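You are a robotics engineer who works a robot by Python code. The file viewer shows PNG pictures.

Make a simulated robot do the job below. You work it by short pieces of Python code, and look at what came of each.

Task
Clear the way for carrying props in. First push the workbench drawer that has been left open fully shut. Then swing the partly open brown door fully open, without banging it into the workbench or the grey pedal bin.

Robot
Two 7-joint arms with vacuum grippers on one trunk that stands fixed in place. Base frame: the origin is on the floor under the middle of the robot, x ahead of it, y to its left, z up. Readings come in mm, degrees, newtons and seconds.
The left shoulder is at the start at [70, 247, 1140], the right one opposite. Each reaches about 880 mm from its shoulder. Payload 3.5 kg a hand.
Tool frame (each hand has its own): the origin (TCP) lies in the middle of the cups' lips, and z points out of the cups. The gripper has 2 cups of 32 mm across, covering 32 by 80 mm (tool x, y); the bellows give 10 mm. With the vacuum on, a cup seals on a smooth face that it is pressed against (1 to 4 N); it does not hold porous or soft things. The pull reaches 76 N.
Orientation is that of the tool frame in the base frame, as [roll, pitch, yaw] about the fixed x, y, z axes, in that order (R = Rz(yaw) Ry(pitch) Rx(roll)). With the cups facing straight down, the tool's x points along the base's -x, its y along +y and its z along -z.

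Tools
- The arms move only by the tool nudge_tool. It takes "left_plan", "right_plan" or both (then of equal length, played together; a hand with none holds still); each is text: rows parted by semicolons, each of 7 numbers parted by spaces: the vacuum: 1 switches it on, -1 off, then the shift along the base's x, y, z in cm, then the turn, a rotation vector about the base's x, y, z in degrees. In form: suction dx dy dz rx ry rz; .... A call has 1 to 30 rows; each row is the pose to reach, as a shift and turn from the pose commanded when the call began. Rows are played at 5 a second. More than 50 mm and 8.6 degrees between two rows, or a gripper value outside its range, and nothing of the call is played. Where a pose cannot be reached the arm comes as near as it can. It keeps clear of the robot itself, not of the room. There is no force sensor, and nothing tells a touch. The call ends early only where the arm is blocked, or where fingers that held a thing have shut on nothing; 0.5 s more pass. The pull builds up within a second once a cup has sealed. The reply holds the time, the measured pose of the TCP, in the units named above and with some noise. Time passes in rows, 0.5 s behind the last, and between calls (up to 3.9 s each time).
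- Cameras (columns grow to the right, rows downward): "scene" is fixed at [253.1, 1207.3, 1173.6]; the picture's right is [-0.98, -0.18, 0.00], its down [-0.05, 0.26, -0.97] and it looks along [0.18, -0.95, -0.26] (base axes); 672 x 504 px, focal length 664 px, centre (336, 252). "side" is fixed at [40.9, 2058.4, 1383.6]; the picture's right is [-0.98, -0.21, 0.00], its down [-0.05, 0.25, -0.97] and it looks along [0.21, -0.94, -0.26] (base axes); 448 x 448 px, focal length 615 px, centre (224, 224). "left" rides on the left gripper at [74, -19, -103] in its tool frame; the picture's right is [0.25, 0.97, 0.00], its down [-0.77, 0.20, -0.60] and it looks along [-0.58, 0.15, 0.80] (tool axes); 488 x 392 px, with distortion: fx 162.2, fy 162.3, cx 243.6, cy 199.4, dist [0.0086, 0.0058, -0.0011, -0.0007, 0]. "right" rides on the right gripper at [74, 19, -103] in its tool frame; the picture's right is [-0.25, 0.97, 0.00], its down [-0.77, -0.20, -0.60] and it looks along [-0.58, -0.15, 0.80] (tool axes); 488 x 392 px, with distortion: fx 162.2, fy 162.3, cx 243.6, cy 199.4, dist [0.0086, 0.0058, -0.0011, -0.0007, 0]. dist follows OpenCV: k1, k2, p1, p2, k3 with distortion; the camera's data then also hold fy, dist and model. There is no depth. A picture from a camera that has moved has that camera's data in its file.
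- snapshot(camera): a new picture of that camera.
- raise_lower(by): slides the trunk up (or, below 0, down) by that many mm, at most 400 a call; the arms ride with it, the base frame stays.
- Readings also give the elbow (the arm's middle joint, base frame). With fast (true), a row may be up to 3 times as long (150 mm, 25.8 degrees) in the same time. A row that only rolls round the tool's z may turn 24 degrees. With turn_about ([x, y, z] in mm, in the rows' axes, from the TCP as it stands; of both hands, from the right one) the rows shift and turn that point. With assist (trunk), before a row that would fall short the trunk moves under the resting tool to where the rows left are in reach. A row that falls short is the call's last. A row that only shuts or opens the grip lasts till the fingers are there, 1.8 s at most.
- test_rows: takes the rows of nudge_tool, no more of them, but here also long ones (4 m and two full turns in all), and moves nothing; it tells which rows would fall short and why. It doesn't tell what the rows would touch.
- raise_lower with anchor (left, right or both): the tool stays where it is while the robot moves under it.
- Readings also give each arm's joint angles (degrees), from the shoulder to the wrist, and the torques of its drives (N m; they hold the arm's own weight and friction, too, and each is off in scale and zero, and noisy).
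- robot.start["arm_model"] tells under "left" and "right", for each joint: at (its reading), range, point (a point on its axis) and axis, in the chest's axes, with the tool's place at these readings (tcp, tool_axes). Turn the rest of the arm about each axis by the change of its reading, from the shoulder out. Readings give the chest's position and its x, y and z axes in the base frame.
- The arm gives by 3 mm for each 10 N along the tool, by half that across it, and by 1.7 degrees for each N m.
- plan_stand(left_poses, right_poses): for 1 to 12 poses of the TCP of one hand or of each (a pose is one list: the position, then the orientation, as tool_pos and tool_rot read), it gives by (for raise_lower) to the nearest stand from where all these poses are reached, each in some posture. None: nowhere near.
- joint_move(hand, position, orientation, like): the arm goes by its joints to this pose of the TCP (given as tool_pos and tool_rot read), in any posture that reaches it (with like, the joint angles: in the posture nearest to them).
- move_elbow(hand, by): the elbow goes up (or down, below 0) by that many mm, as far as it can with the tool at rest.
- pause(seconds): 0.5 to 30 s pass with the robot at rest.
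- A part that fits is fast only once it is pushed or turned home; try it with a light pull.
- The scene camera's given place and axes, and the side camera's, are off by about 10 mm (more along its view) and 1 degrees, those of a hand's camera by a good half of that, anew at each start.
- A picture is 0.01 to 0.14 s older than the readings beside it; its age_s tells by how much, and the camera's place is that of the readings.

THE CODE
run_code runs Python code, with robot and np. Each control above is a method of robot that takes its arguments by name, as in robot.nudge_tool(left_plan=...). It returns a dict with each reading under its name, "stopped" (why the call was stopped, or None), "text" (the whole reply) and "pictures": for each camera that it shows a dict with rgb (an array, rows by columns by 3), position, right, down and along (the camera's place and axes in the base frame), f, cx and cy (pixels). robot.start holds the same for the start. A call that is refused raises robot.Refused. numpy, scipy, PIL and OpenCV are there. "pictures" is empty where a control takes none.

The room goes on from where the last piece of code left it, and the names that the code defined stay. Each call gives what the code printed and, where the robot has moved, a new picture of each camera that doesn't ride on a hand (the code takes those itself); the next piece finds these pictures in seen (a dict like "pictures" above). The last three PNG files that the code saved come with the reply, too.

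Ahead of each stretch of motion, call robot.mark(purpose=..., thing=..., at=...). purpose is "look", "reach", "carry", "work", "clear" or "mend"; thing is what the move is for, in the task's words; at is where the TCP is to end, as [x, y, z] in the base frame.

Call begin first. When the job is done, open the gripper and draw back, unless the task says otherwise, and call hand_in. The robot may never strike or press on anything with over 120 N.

Request:
begin()

```text
The code runs in /workdir/runs/start0.
time: 0.0
left_tool_pos: [539.5, 73.6, 1109.5]
left_tool_rot: [180.0, -0.1, -179.9]
left_joint angles: [148.9, -1.8, 32.9, 90.6, 29.4, -58.3, 4.1]
left_joint torques: [17.37, 3.23, 0.48, -5.9, 0.02, -0.01, -0.11]
left_elbow: [276.4, 217.7, 1433.5]
right_tool_pos: [557.8, -329.8, 1218.5]
right_tool_rot: [179.9, 0.0, -180.0]
right_joint angles: [152.6, -1.3, -28.2, 76.0, -54.2, -73.1, 28.0]
right_joint torques: [16.33, -1.76, -1.59, -7.46, -0.01, -0.36, 0.05]
right_elbow: [261.0, -252.1, 1442.5]
trunk travel left (down, up): [-636.0, 204.0]
chest position: [0.5, 0.1, 1140.1]
chest axes: [[1.0, 0.0, -0.0002], [0.0, 1.0, 0.0001], [0.0002, -0.0001, 1.0]]
at 0 s; pictures: scene, side
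```

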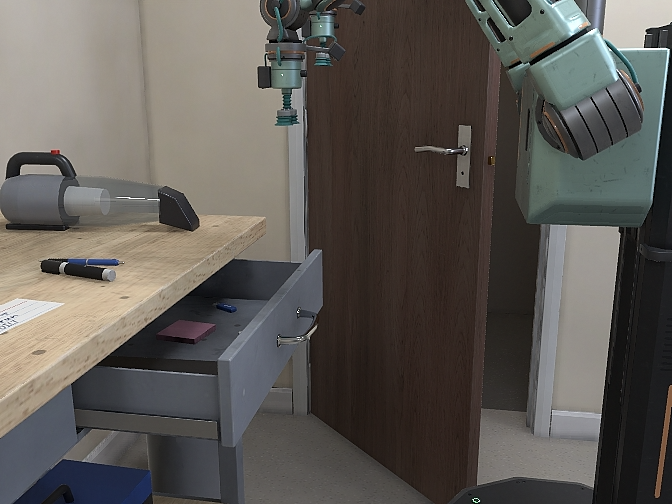

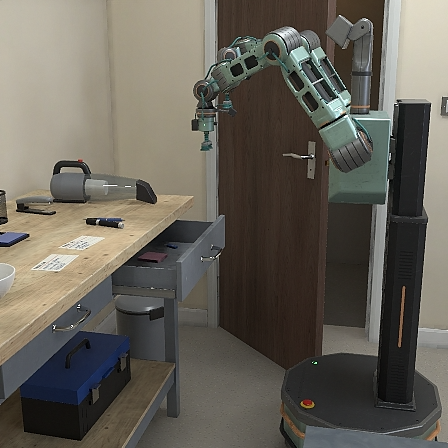

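```python
from PIL import Image
import json
S=robot.start
print(S.keys())
print(S['arm_model'])
pics={}
for c in ['scene','side','left','right']:
    r=robot.snapshot(camera=c)
    p=r['pictures'][c]; pics[c]=p
    print(c,{k:v for k,v in p.items() if k!='rgb'})
def save(p,name,s=2,box=None):
    im=Image.fromarray(np.asarray(p['rgb']).astype(np.uint8))
    if box: im=im.crop(box)
    im.resize((im.width*s,im.height*s),Image.BICUBIC).save(name)
save(pics['left'],'l.png');save(pics['right'],'r.png');save(pics['scene'],'s.png')
```

```text
dict_keys(['stopped', 'text', 'time', 'left_tool_pos', 'left_tool_rot', 'left_joint angles', 'left_joint torques', 'left_elbow', 'right_tool_pos', 'right_tool_rot', 'right_joint angles', 'right_joint torques', 'right_elbow', 'trunk travel left (down, up)', 'chest position', 'chest axes', 'pictures', 'arm_model'])
{'left': {'at': [148.87, -1.84, 32.88, 90.57, 29.39, -58.34, 4.1], 'range': [[-66.0, 170.0], [-23.0, 147.0], [-147.0, 147.0], [2.0, 144.0], [-84.0, 84.0], [-115.0, 115.0], [-172.0, 172.0]], 'point': [[69.8, 174.3, 0.1], [69.8, 246.8, 0.1], [125.2, 243.4, 91.8], [276.4, 218.5, 291.8], [473.2, 78.5, 201.1], [539.1, 73.7, 160.3], [539.1, 73.7, 105.3]], 'axis': [[0.0, -1.0, 0.0001], [-0.8561, 0.0, 0.5168], [-0.5166, 0.032, -0.8556], [0.4787, 0.8393, -0.2576], [0.5236, -0.0374, 0.8512], [-0.0713, -0.9975, 0.0], [0.0001, 0.0, 1.0]], 'slides': [False, False, False, False, False, False, False], 'tcp': [539.1, 73.7, -29.7], 'tool_axes': [[-1.0, -0.0002, 0.0001], [-0.0002, 1.0, 0.0], [-0.0001, 0.0, -1.0]]}, 'right': {'at': [152.55, -1.31, -28.24, 75.97, -54.21, -73.14, 28.0], 'range': [[-66.0, 170.0], [-23.0, 147.0], [-147.0, 147.0], [2.0, 144.0], [-84.0, 84.0], [-115.0, 115.0], [-172.0, 172.0]], 'point': [[69.8, -174.1, 0.1], [69.8, -246.6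, 0.1], [119.2, -244.2, 95.2], [258.9, -253.1, 304.7], [490.9, -364.9, 291.1], [556.5, -330.0, 268.6], [556.5, -330.1, 213.6]], 'axis': [[0.0, -1.0, 0.0001], [0.8875, 0.0, -0.4608], [0.4607, 0.023, 0.8873], [0.4106, 0.8808, -0.236], [-0.2561, -0.137, -0.9569], [0.4698, -0.8828, 0.0007], [-0.0001, -0.0008, -1.0]], 'slides': [False, False, False, False, False, False, False], 'tcp': [556.5, -330.2, 78.6], 'tool_axes': [[-1.0, -0.0003, 0.0001], [-0.0003, 1.0, -0.0008], [-0.0001, -0.0008, -1.0]]}}
scene {'position': array([ 253.1, 1207.3, 1173.6]), 'right': array([-0.9829, -0.184 ,  0.    ]), 'down': array([-0.0478,  0.2551, -0.9657]), 'along': array([ 0.1777, -0.9492, -0.2596]), 'f': 663.5, 'cx': 336.0, 'cy': 252.0, 'age_s': 0.033}
side {'position': array([  40.9, 2058.4, 1383.6]), 'right': array([-0.9767, -0.2148,  0.    ]), 'down': array([-0.0549,  0.2495, -0.9668]), 'along': array([ 0.2077, -0.9442, -0.2555]), 'f': 615.4, 'cx': 224.0, 'cy': 224.0, 'age_s': 0.025}
left {'position': array([ 465.1,   54.1, 1213.2]), 'right': array([-2.538e-01,  9.673e-01, -6.000e-04]), 'down': array([0.7713, 0.2026, 0.6034]), 'along': array([ 0.5838,  0.1526, -0.7974]), 'f': 162.2, 'cx': 243.6, 'cy': 199.4, 'fy': 162.3, 'dist': array([ 0.0086,  0.0058, -0.0011, -0.0007,  0.    ]), 'model': 'radial', 'age_s': 0.048}
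right {'position': array([ 482.3, -310.2, 1321.1]), 'right': array([ 2.512e-01,  9.680e-01, -5.000e-04]), 'down': array([ 0.771 , -0.1998,  0.6048]), 'along': array([ 0.5852, -0.1523, -0.7964]), 'f': 162.2, 'cx': 243.6, 'cy': 199.4, 'fy': 162.3, 'dist': array([ 0.0086,  0.0058, -0.0011, -0.0007,  0.    ]), 'model': 'radial', 'age_s': 0.05}
at 0 s; pictures: l.png, r.png, s.png
```

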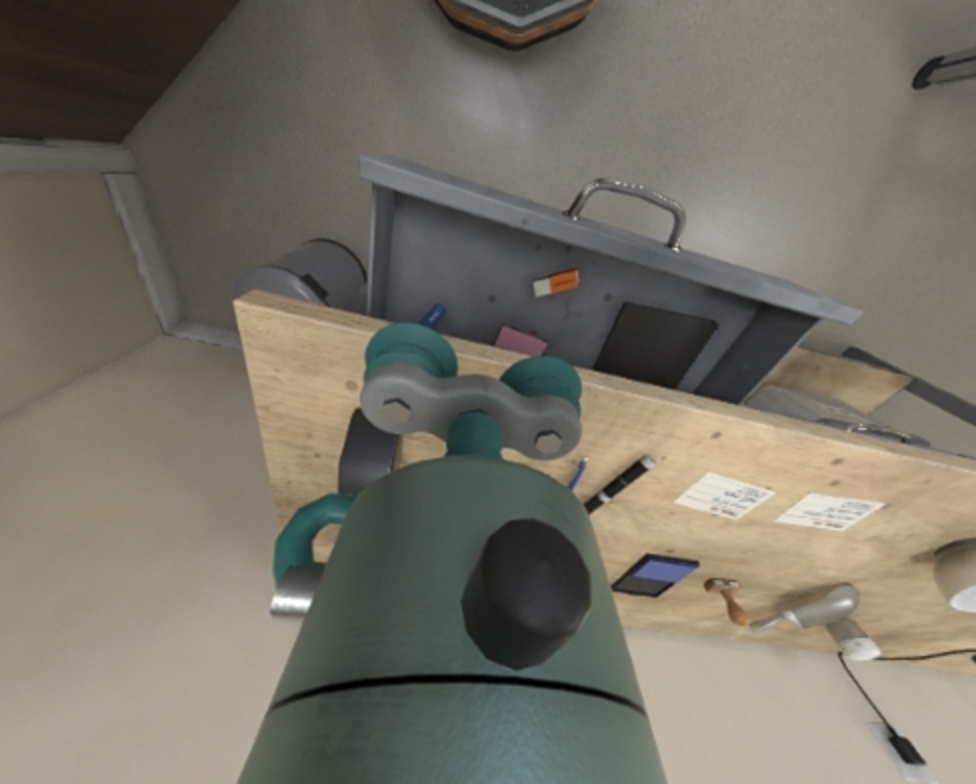

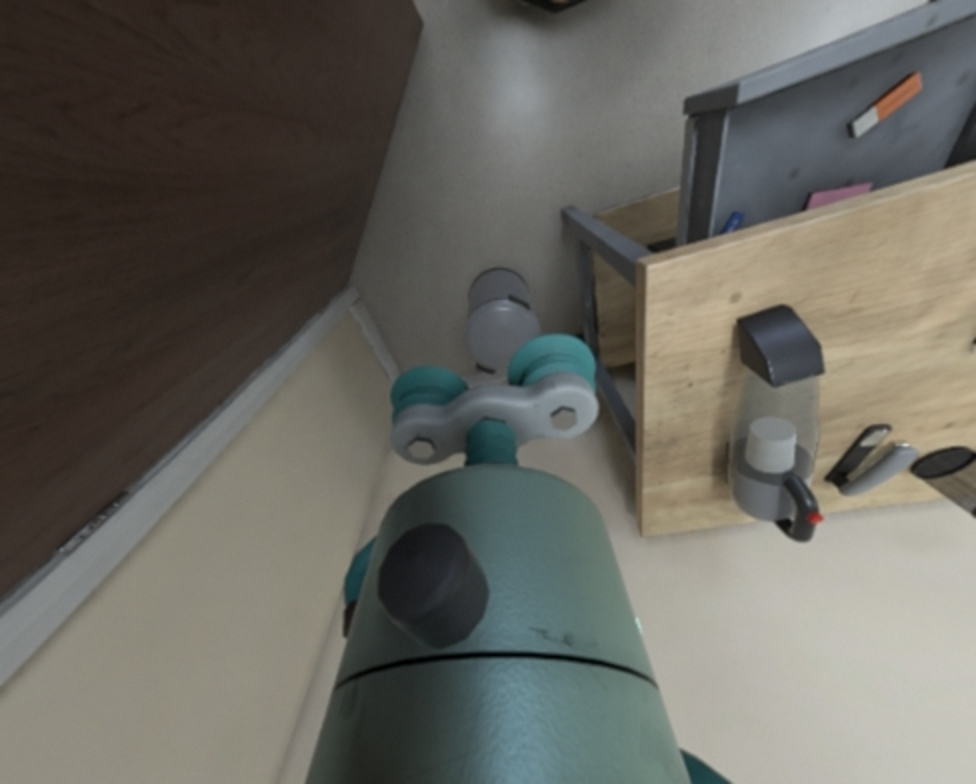

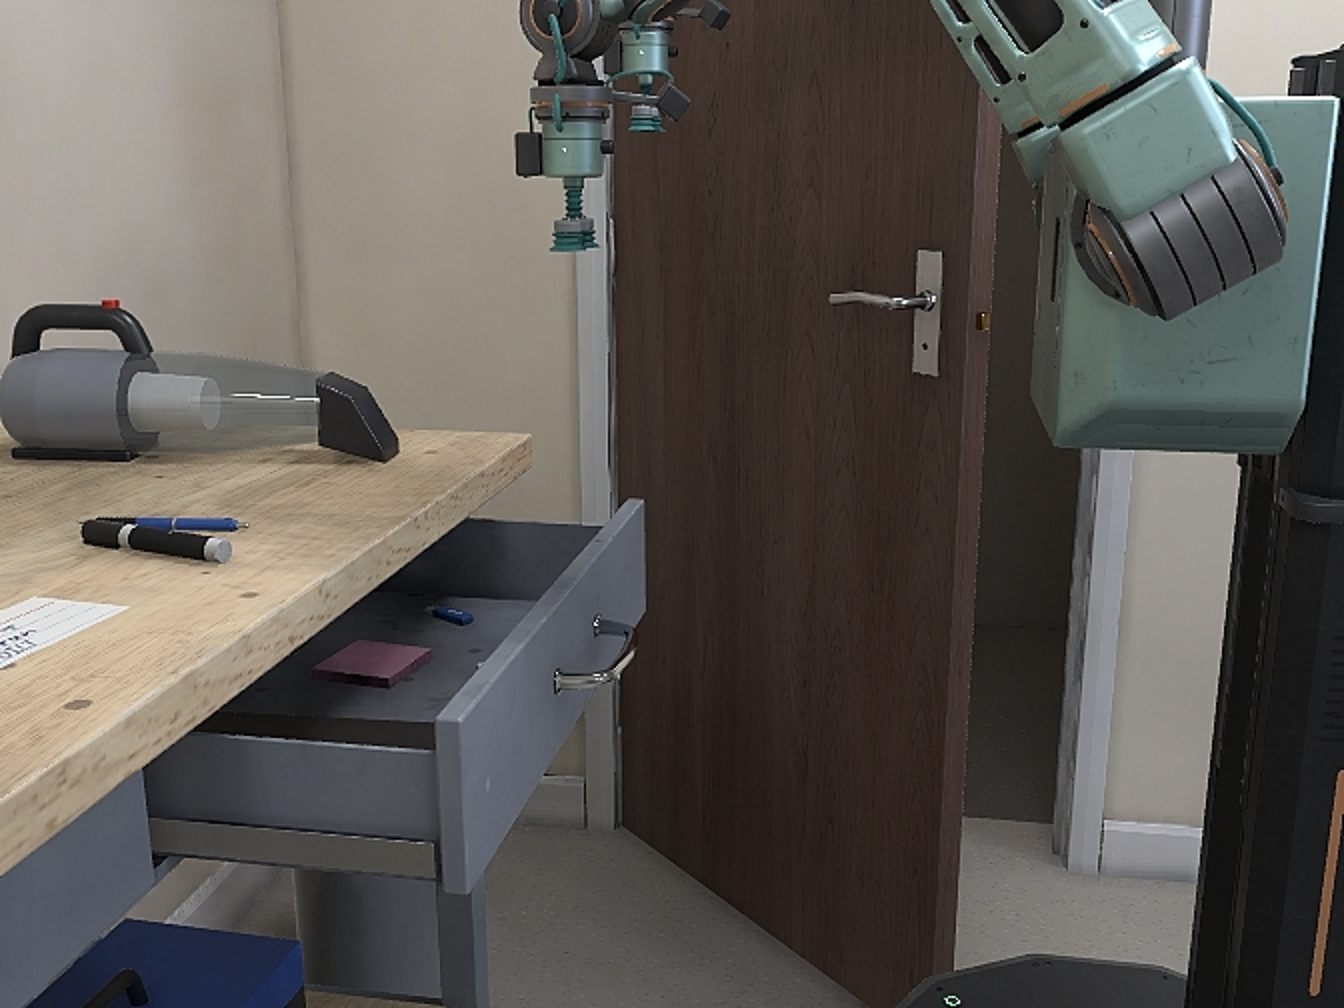

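```python
import cv2
from PIL import ImageDraw
def ray(p,u,v):
    if 'dist' in p:
        K=np.array([[p['f'],0,p['cx']],[0,p['fy'],p['cy']],[0,0,1]])
        x,y=cv2.undistortPointsIter(np.array([[[u,v]]],float),K,np.array(p['dist'],float),None,None,(3,100,1e-9))[0,0]
    else:
        x=(u-p['cx'])/p['f'];y=(v-p['cy'])/p['f']
    d=x*np.array(p['right'])+y*np.array(p['down'])+np.array(p['along'])
    return np.array(p['position'],float),d/np.linalg.norm(d)
def proj(p,X):
    d=np.array(X,float)-p['position']
    c=np.array([d@p['right'],d@p['down'],d@p['along']])
    if 'dist' in p:
        K=np.array([[p['f'],0,p['cx']],[0,p['fy'],p['cy']],[0,0,1]])
        return cv2.projectPoints(c.reshape(1,3),np.zeros(3),np.zeros(3),K,np.array(p['dist'],float))[0][0,0]
    return np.array([p['cx']+p['f']*c[0]/c[2],p['cy']+p['f']*c[1]/c[2]])
def tri(*obs):
    A=np.zeros((3,3));b=np.zeros(3)
    rs=[ray(*o) for o in obs]
    for o,d in rs:
        M=np.eye(3)-np.outer(d,d);A+=M;b+=M@o
    X=np.linalg.solve(A,b)
    return X.round(1),[round(float(np.linalg.norm(np.cross(X-o,d))),1) for o,d in rs]
def onpl(p,u,v,val,ax=2):
    o,d=ray(p,u,v);return (o+d*(val-o[ax])/d[ax]).round(1)
def zoom(p,name,box,s=4,step=20,gain=1.0):
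    a=np.clip(np.asarray(p['rgb']).astype(float)*gain,0,255).astype(np.uint8)
    im=Image.fromarray(a).crop(box)
    im=im.resize((im.width*s,im.height*s),Image.BICUBIC)
    d=ImageDraw.Draw(im)
    for u in range((box[0]//step+1)*step,box[2],step):
        x=(u-box[0]+.5)*s;d.line([x,0,x,8],fill='yellow');d.text((x+2,8),str(u),fill='yellow')
        for v in range((box[1]//step+1)*step,box[3],step):
            y=(v-box[1]+.5)*s;d.ellipse([x-1,y-1,x+1,y+1],fill='yellow')
    for v in range((box[1]//step+1)*step,box[3],step):
        y=(v-box[1]+.5)*s;d.line([0,y,8,y],fill='yellow');d.text((10,y-5),str(v),fill='yellow')
    im.save(name)
zoom(pics['side'],'a.png',(90,160,400,448),4,gain=1.4)
zoom(pics['side'],'b.png',(170,0,448,240),4,gain=1.4)
zoom(pics['right'],'c.png',(130,0,400,230),5,gain=1.3)
```

```text
at 0 s; pictures: a.png, b.png, c.png
```

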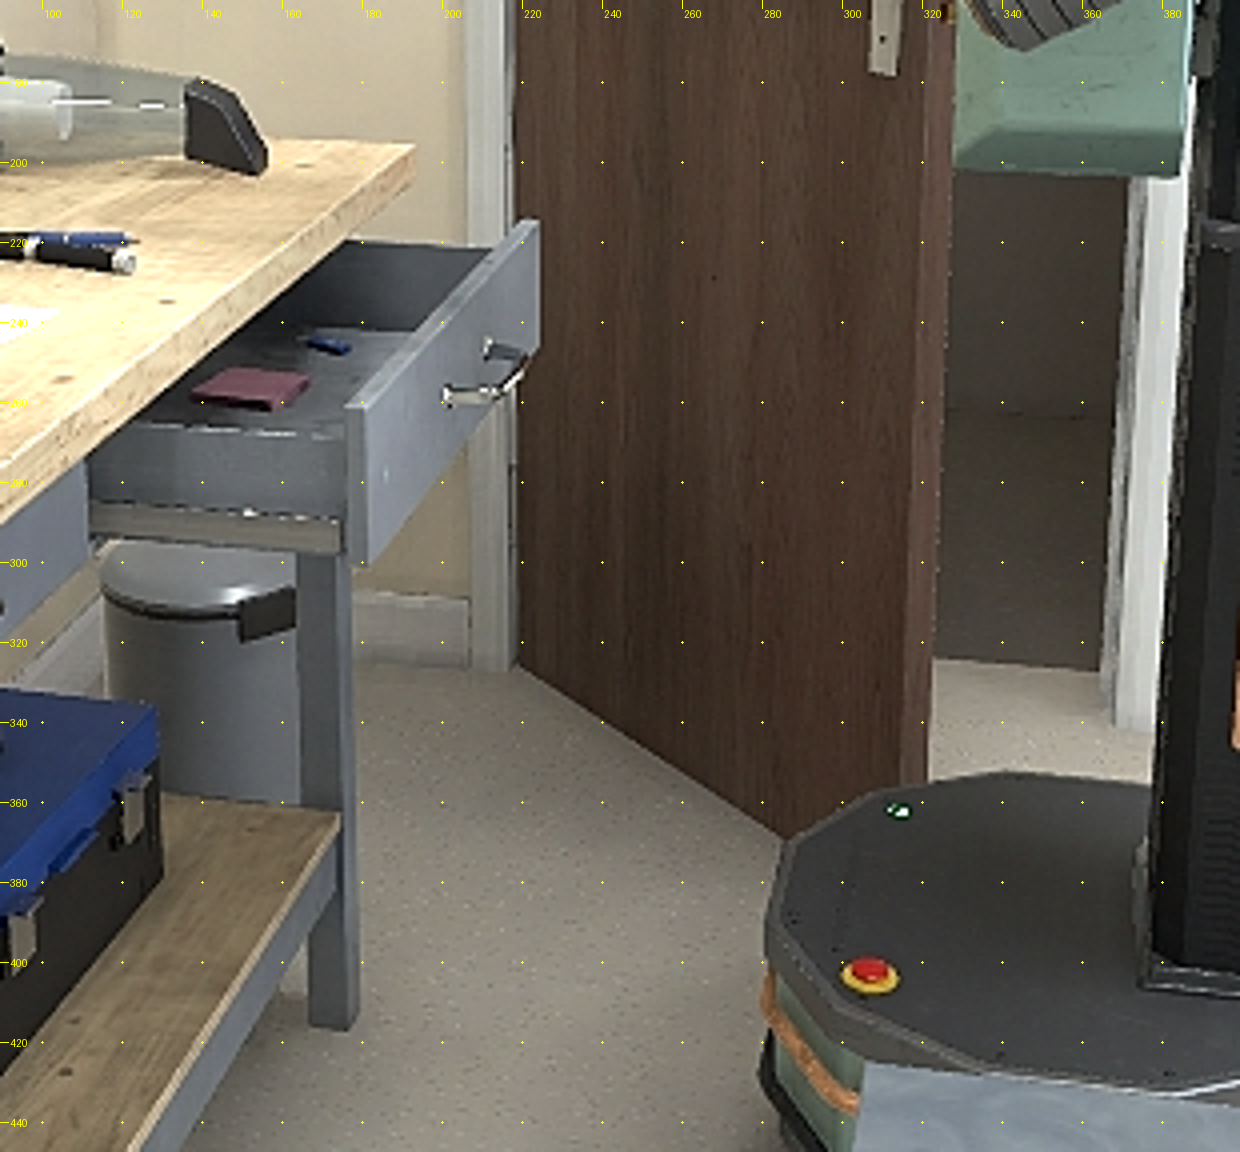

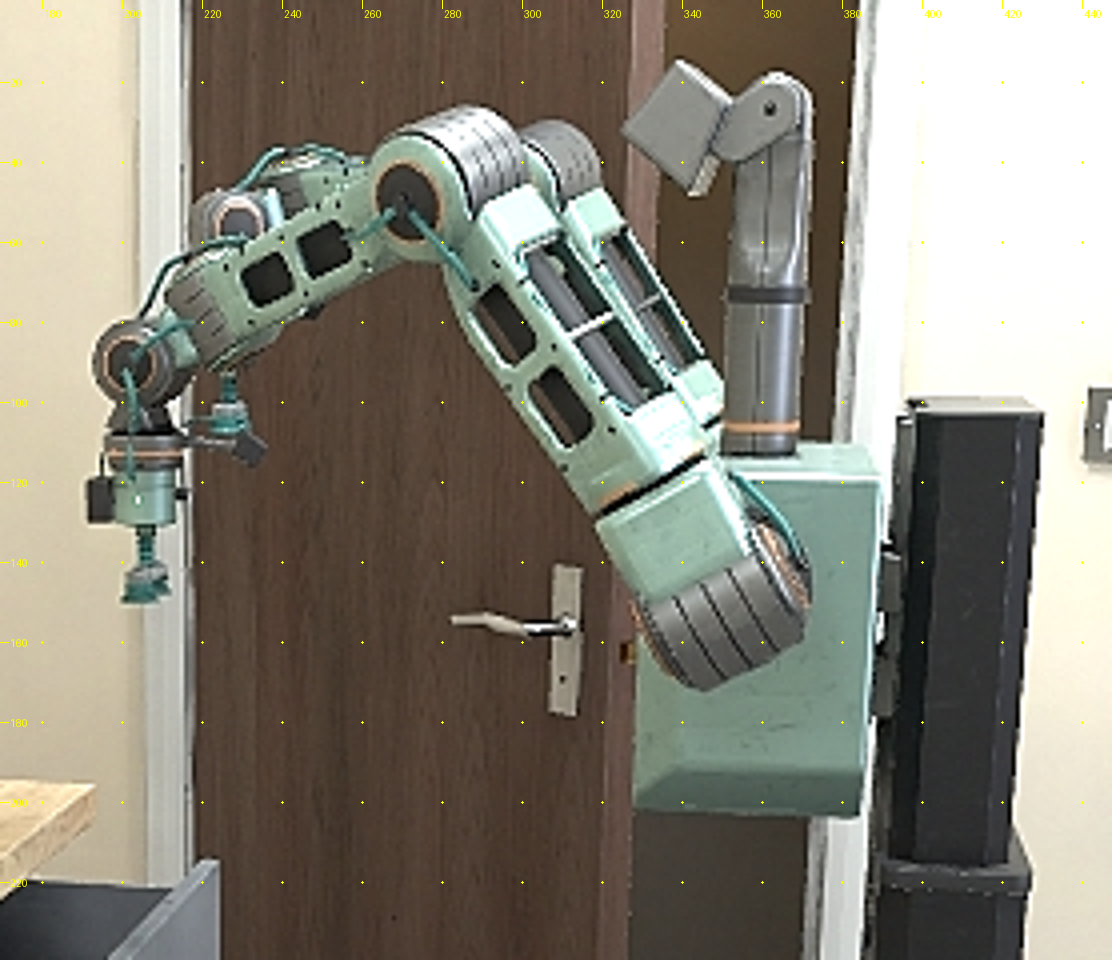

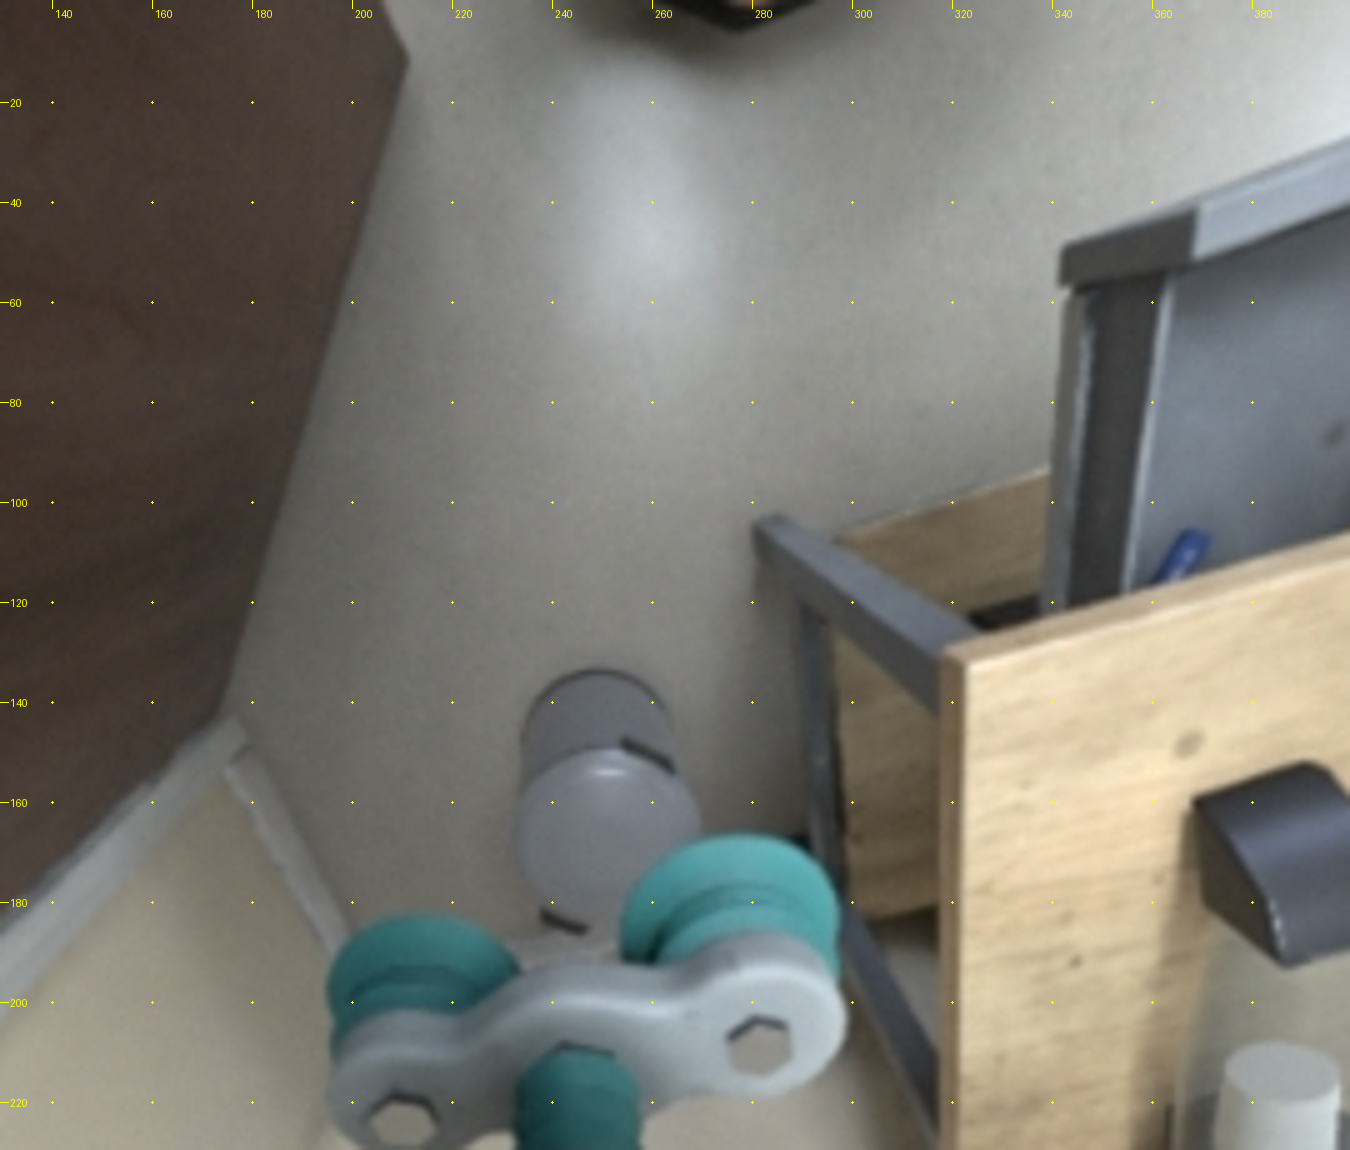

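```python
sc,sd,L,R=[pics[c] for c in ['scene','side','left','right']]
print('bench corner',tri((sc,265.3,216.5),(sd,193,195.5),(L,116.5,150),(R,322.5,132.5)))
print('drawer front top far',tri((sc,321.5,249.5),(sd,224,215),(L,180,77.5),(R,369,41)))
print('drawer front top near',tri((sc,230.5,360.5),(sd,179.5,261),(L,430.5,156)))
print('drawer front bottom near',tri((sc,233.5,447),(sd,181.5,301)))
print('drawer front bottom far',tri((sc,322.5,304),(sd,224,246),(R,341.5,48.5)))
print('door hinge bottom',tri((sc,310.5,413),(sd,218.5,325),(L,60,71),(R,174,142)))
for p,u,v in [(sc,310.5,413),(sd,218.5,325),(L,60,71),(R,174,142),(R,211.5,12),(L,121,0),(sd,286,369),(sc,434,503)]:
    print(onpl(p,u,v,8))
print('handle rose',tri((sc,464,150),(sd,311,156)))
print('handle tip',tri((sc,415,149),(sd,282,154.5)))
print('latch',tri((sc,491,160),(sd,326.5,162.5)))
print('leg',onpl(R,285,102,0),onpl(R,280,105,0),onpl(sd,177,417,0))
print('frame far',onpl(sc,534,436,0),onpl(sd,369,341,0))
print('tcp',proj(sc,S['left_tool_pos']),proj(sc,S['right_tool_pos']),proj(sd,S['left_tool_pos']),proj(sd,S['right_tool_pos']))
zoom(pics['left'],'a.png',(0,0,260,200),5,gain=1.3)
zoom(pics['left'],'b.png',(240,60,488,260),5,gain=1.3)
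zoom(pics['scene'],'c.png',(240,0,540,260),4,gain=1.4)
```

```text
bench corner (array([ 650.2, -151.4,  885.8]), [16.7, 5.3, 13.1, 8.8])
drawer front top far (array([503.9, -48. , 843.2]), [15.6, 4.0, 10.5, 8.3])
drawer front top near (array([506.1, 513.5, 848. ]), [5.4, 5.0, 4.6])
drawer front bottom near (array([492.6, 556.8, 755. ]), [3.2, 3.2])
drawer front bottom far (array([504.6, -41.8, 726.5]), [11.0, 5.6, 8.4])
door hinge bottom (array([ 747.5, -976.7,  -27.5]), [23.1, 16.3, 16.8, 12.0])
[ 734.2 -869.9    8. ]
[ 729.8 -935.2    8. ]
[ 727.4 -959.8    8. ]
[ 751.4 -954.8    8. ]
[ 187.7 -411.1    8. ]
[ 352.6 -575.     8. ]
[ 315.2 -523.3    8. ]
[ 280.  -433.8    8. ]
handle rose (array([ 246.6, -691.5,  971.6]), [4.5, 4.5])
handle tip (array([ 391.3, -812.7,  957.4]), [3.6, 3.6])
latch (array([ 174.1, -627.3,  954.1]), [5.2, 5.2])
leg [698.4 -67.2   0. ] [ 707.6 -103.2    0. ] [697.3 -45.5   0. ]
frame far [ -33.7 -869.7    0. ] [ -62.6 -925.4    0. ]
tcp [293.7050062 112.1830766] [328.63668319  53.13229779] [205.77290832 146.58635958] [226.0805593 105.0870139]
at 0 s; pictures: a.png, b.png, c.png
```

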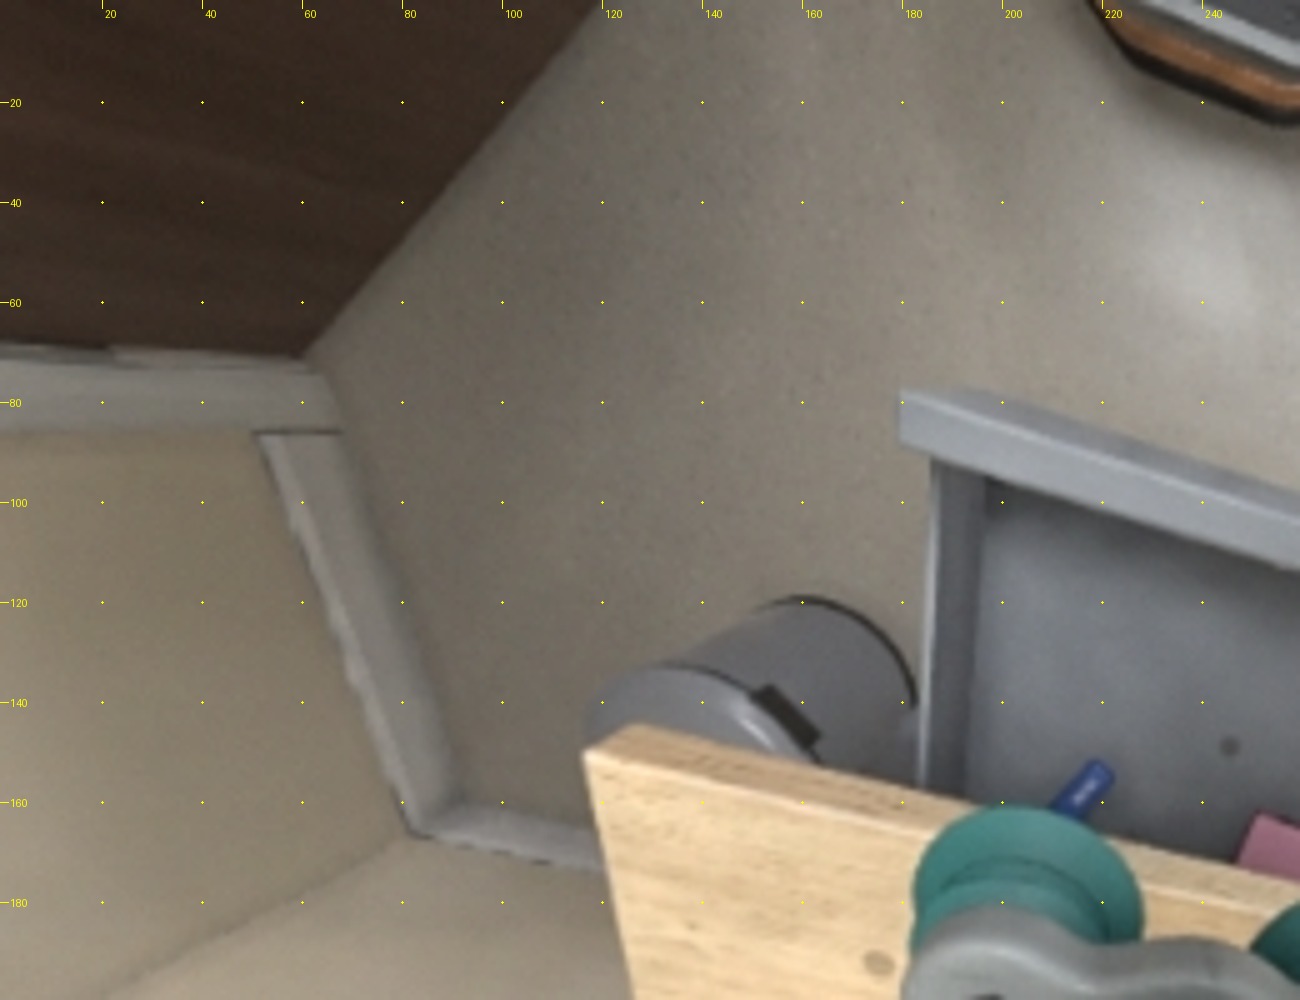

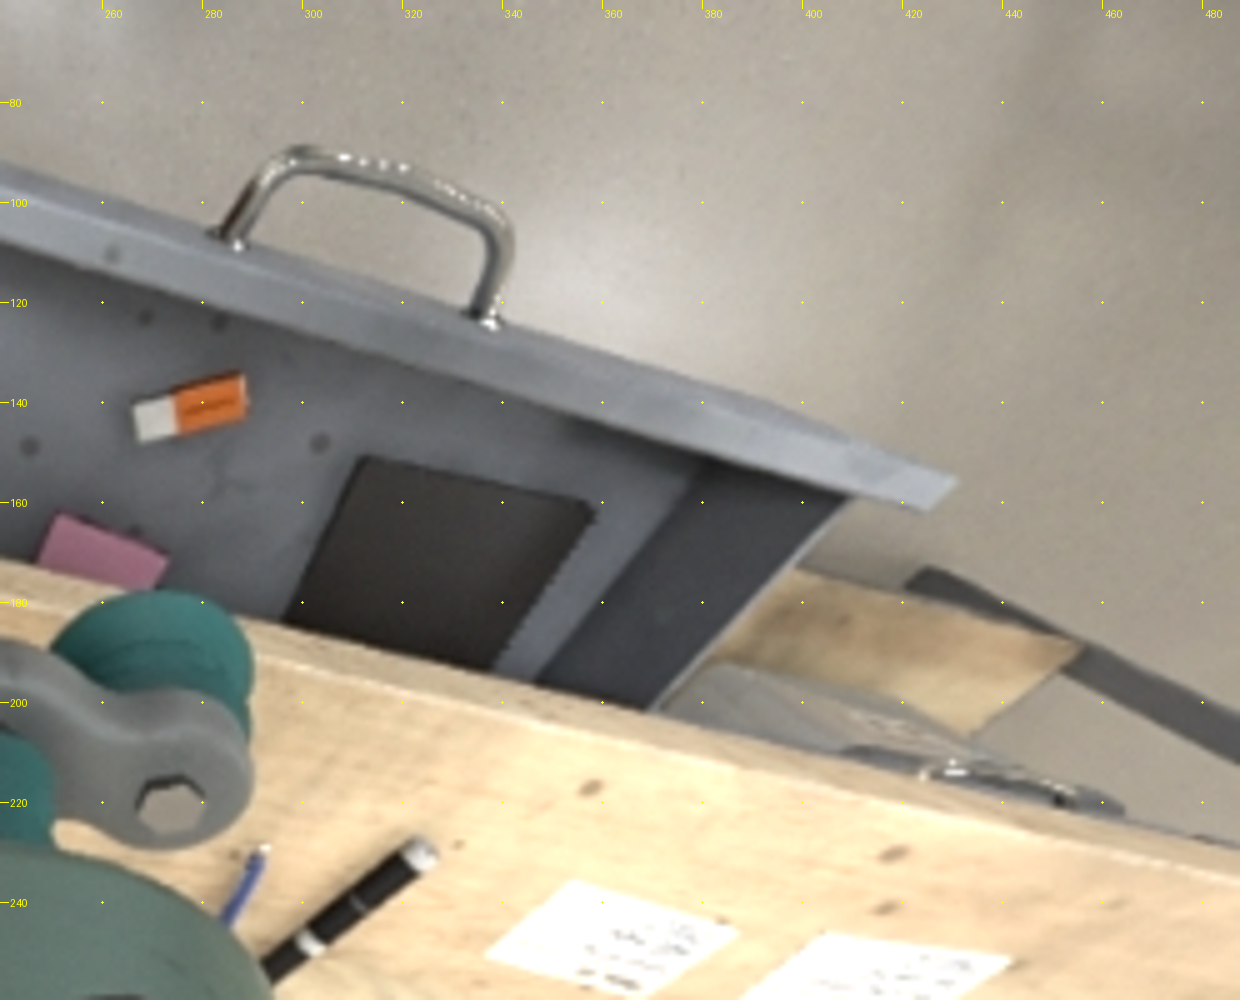

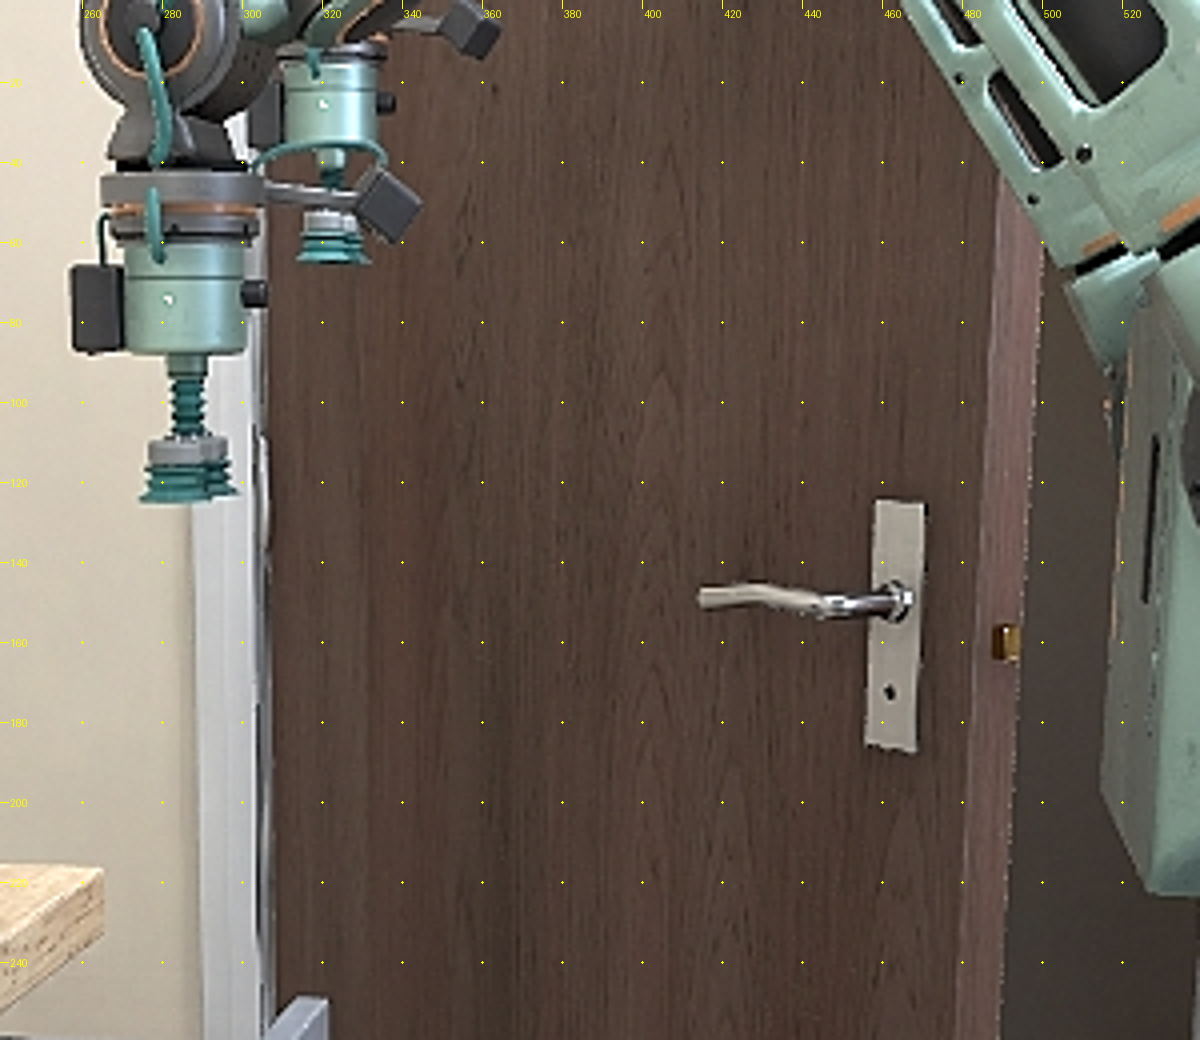

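```python
zoom(pics['scene'],'a.png',(40,200,360,504),4,gain=1.5)
zoom(pics['scene'],'b.png',(280,260,620,504),4,gain=1.7)
zoom(pics['right'],'c.png',(290,0,488,290),4,gain=1.1)
```

```text
at 0 s; pictures: a.png, b.png, c.png
```

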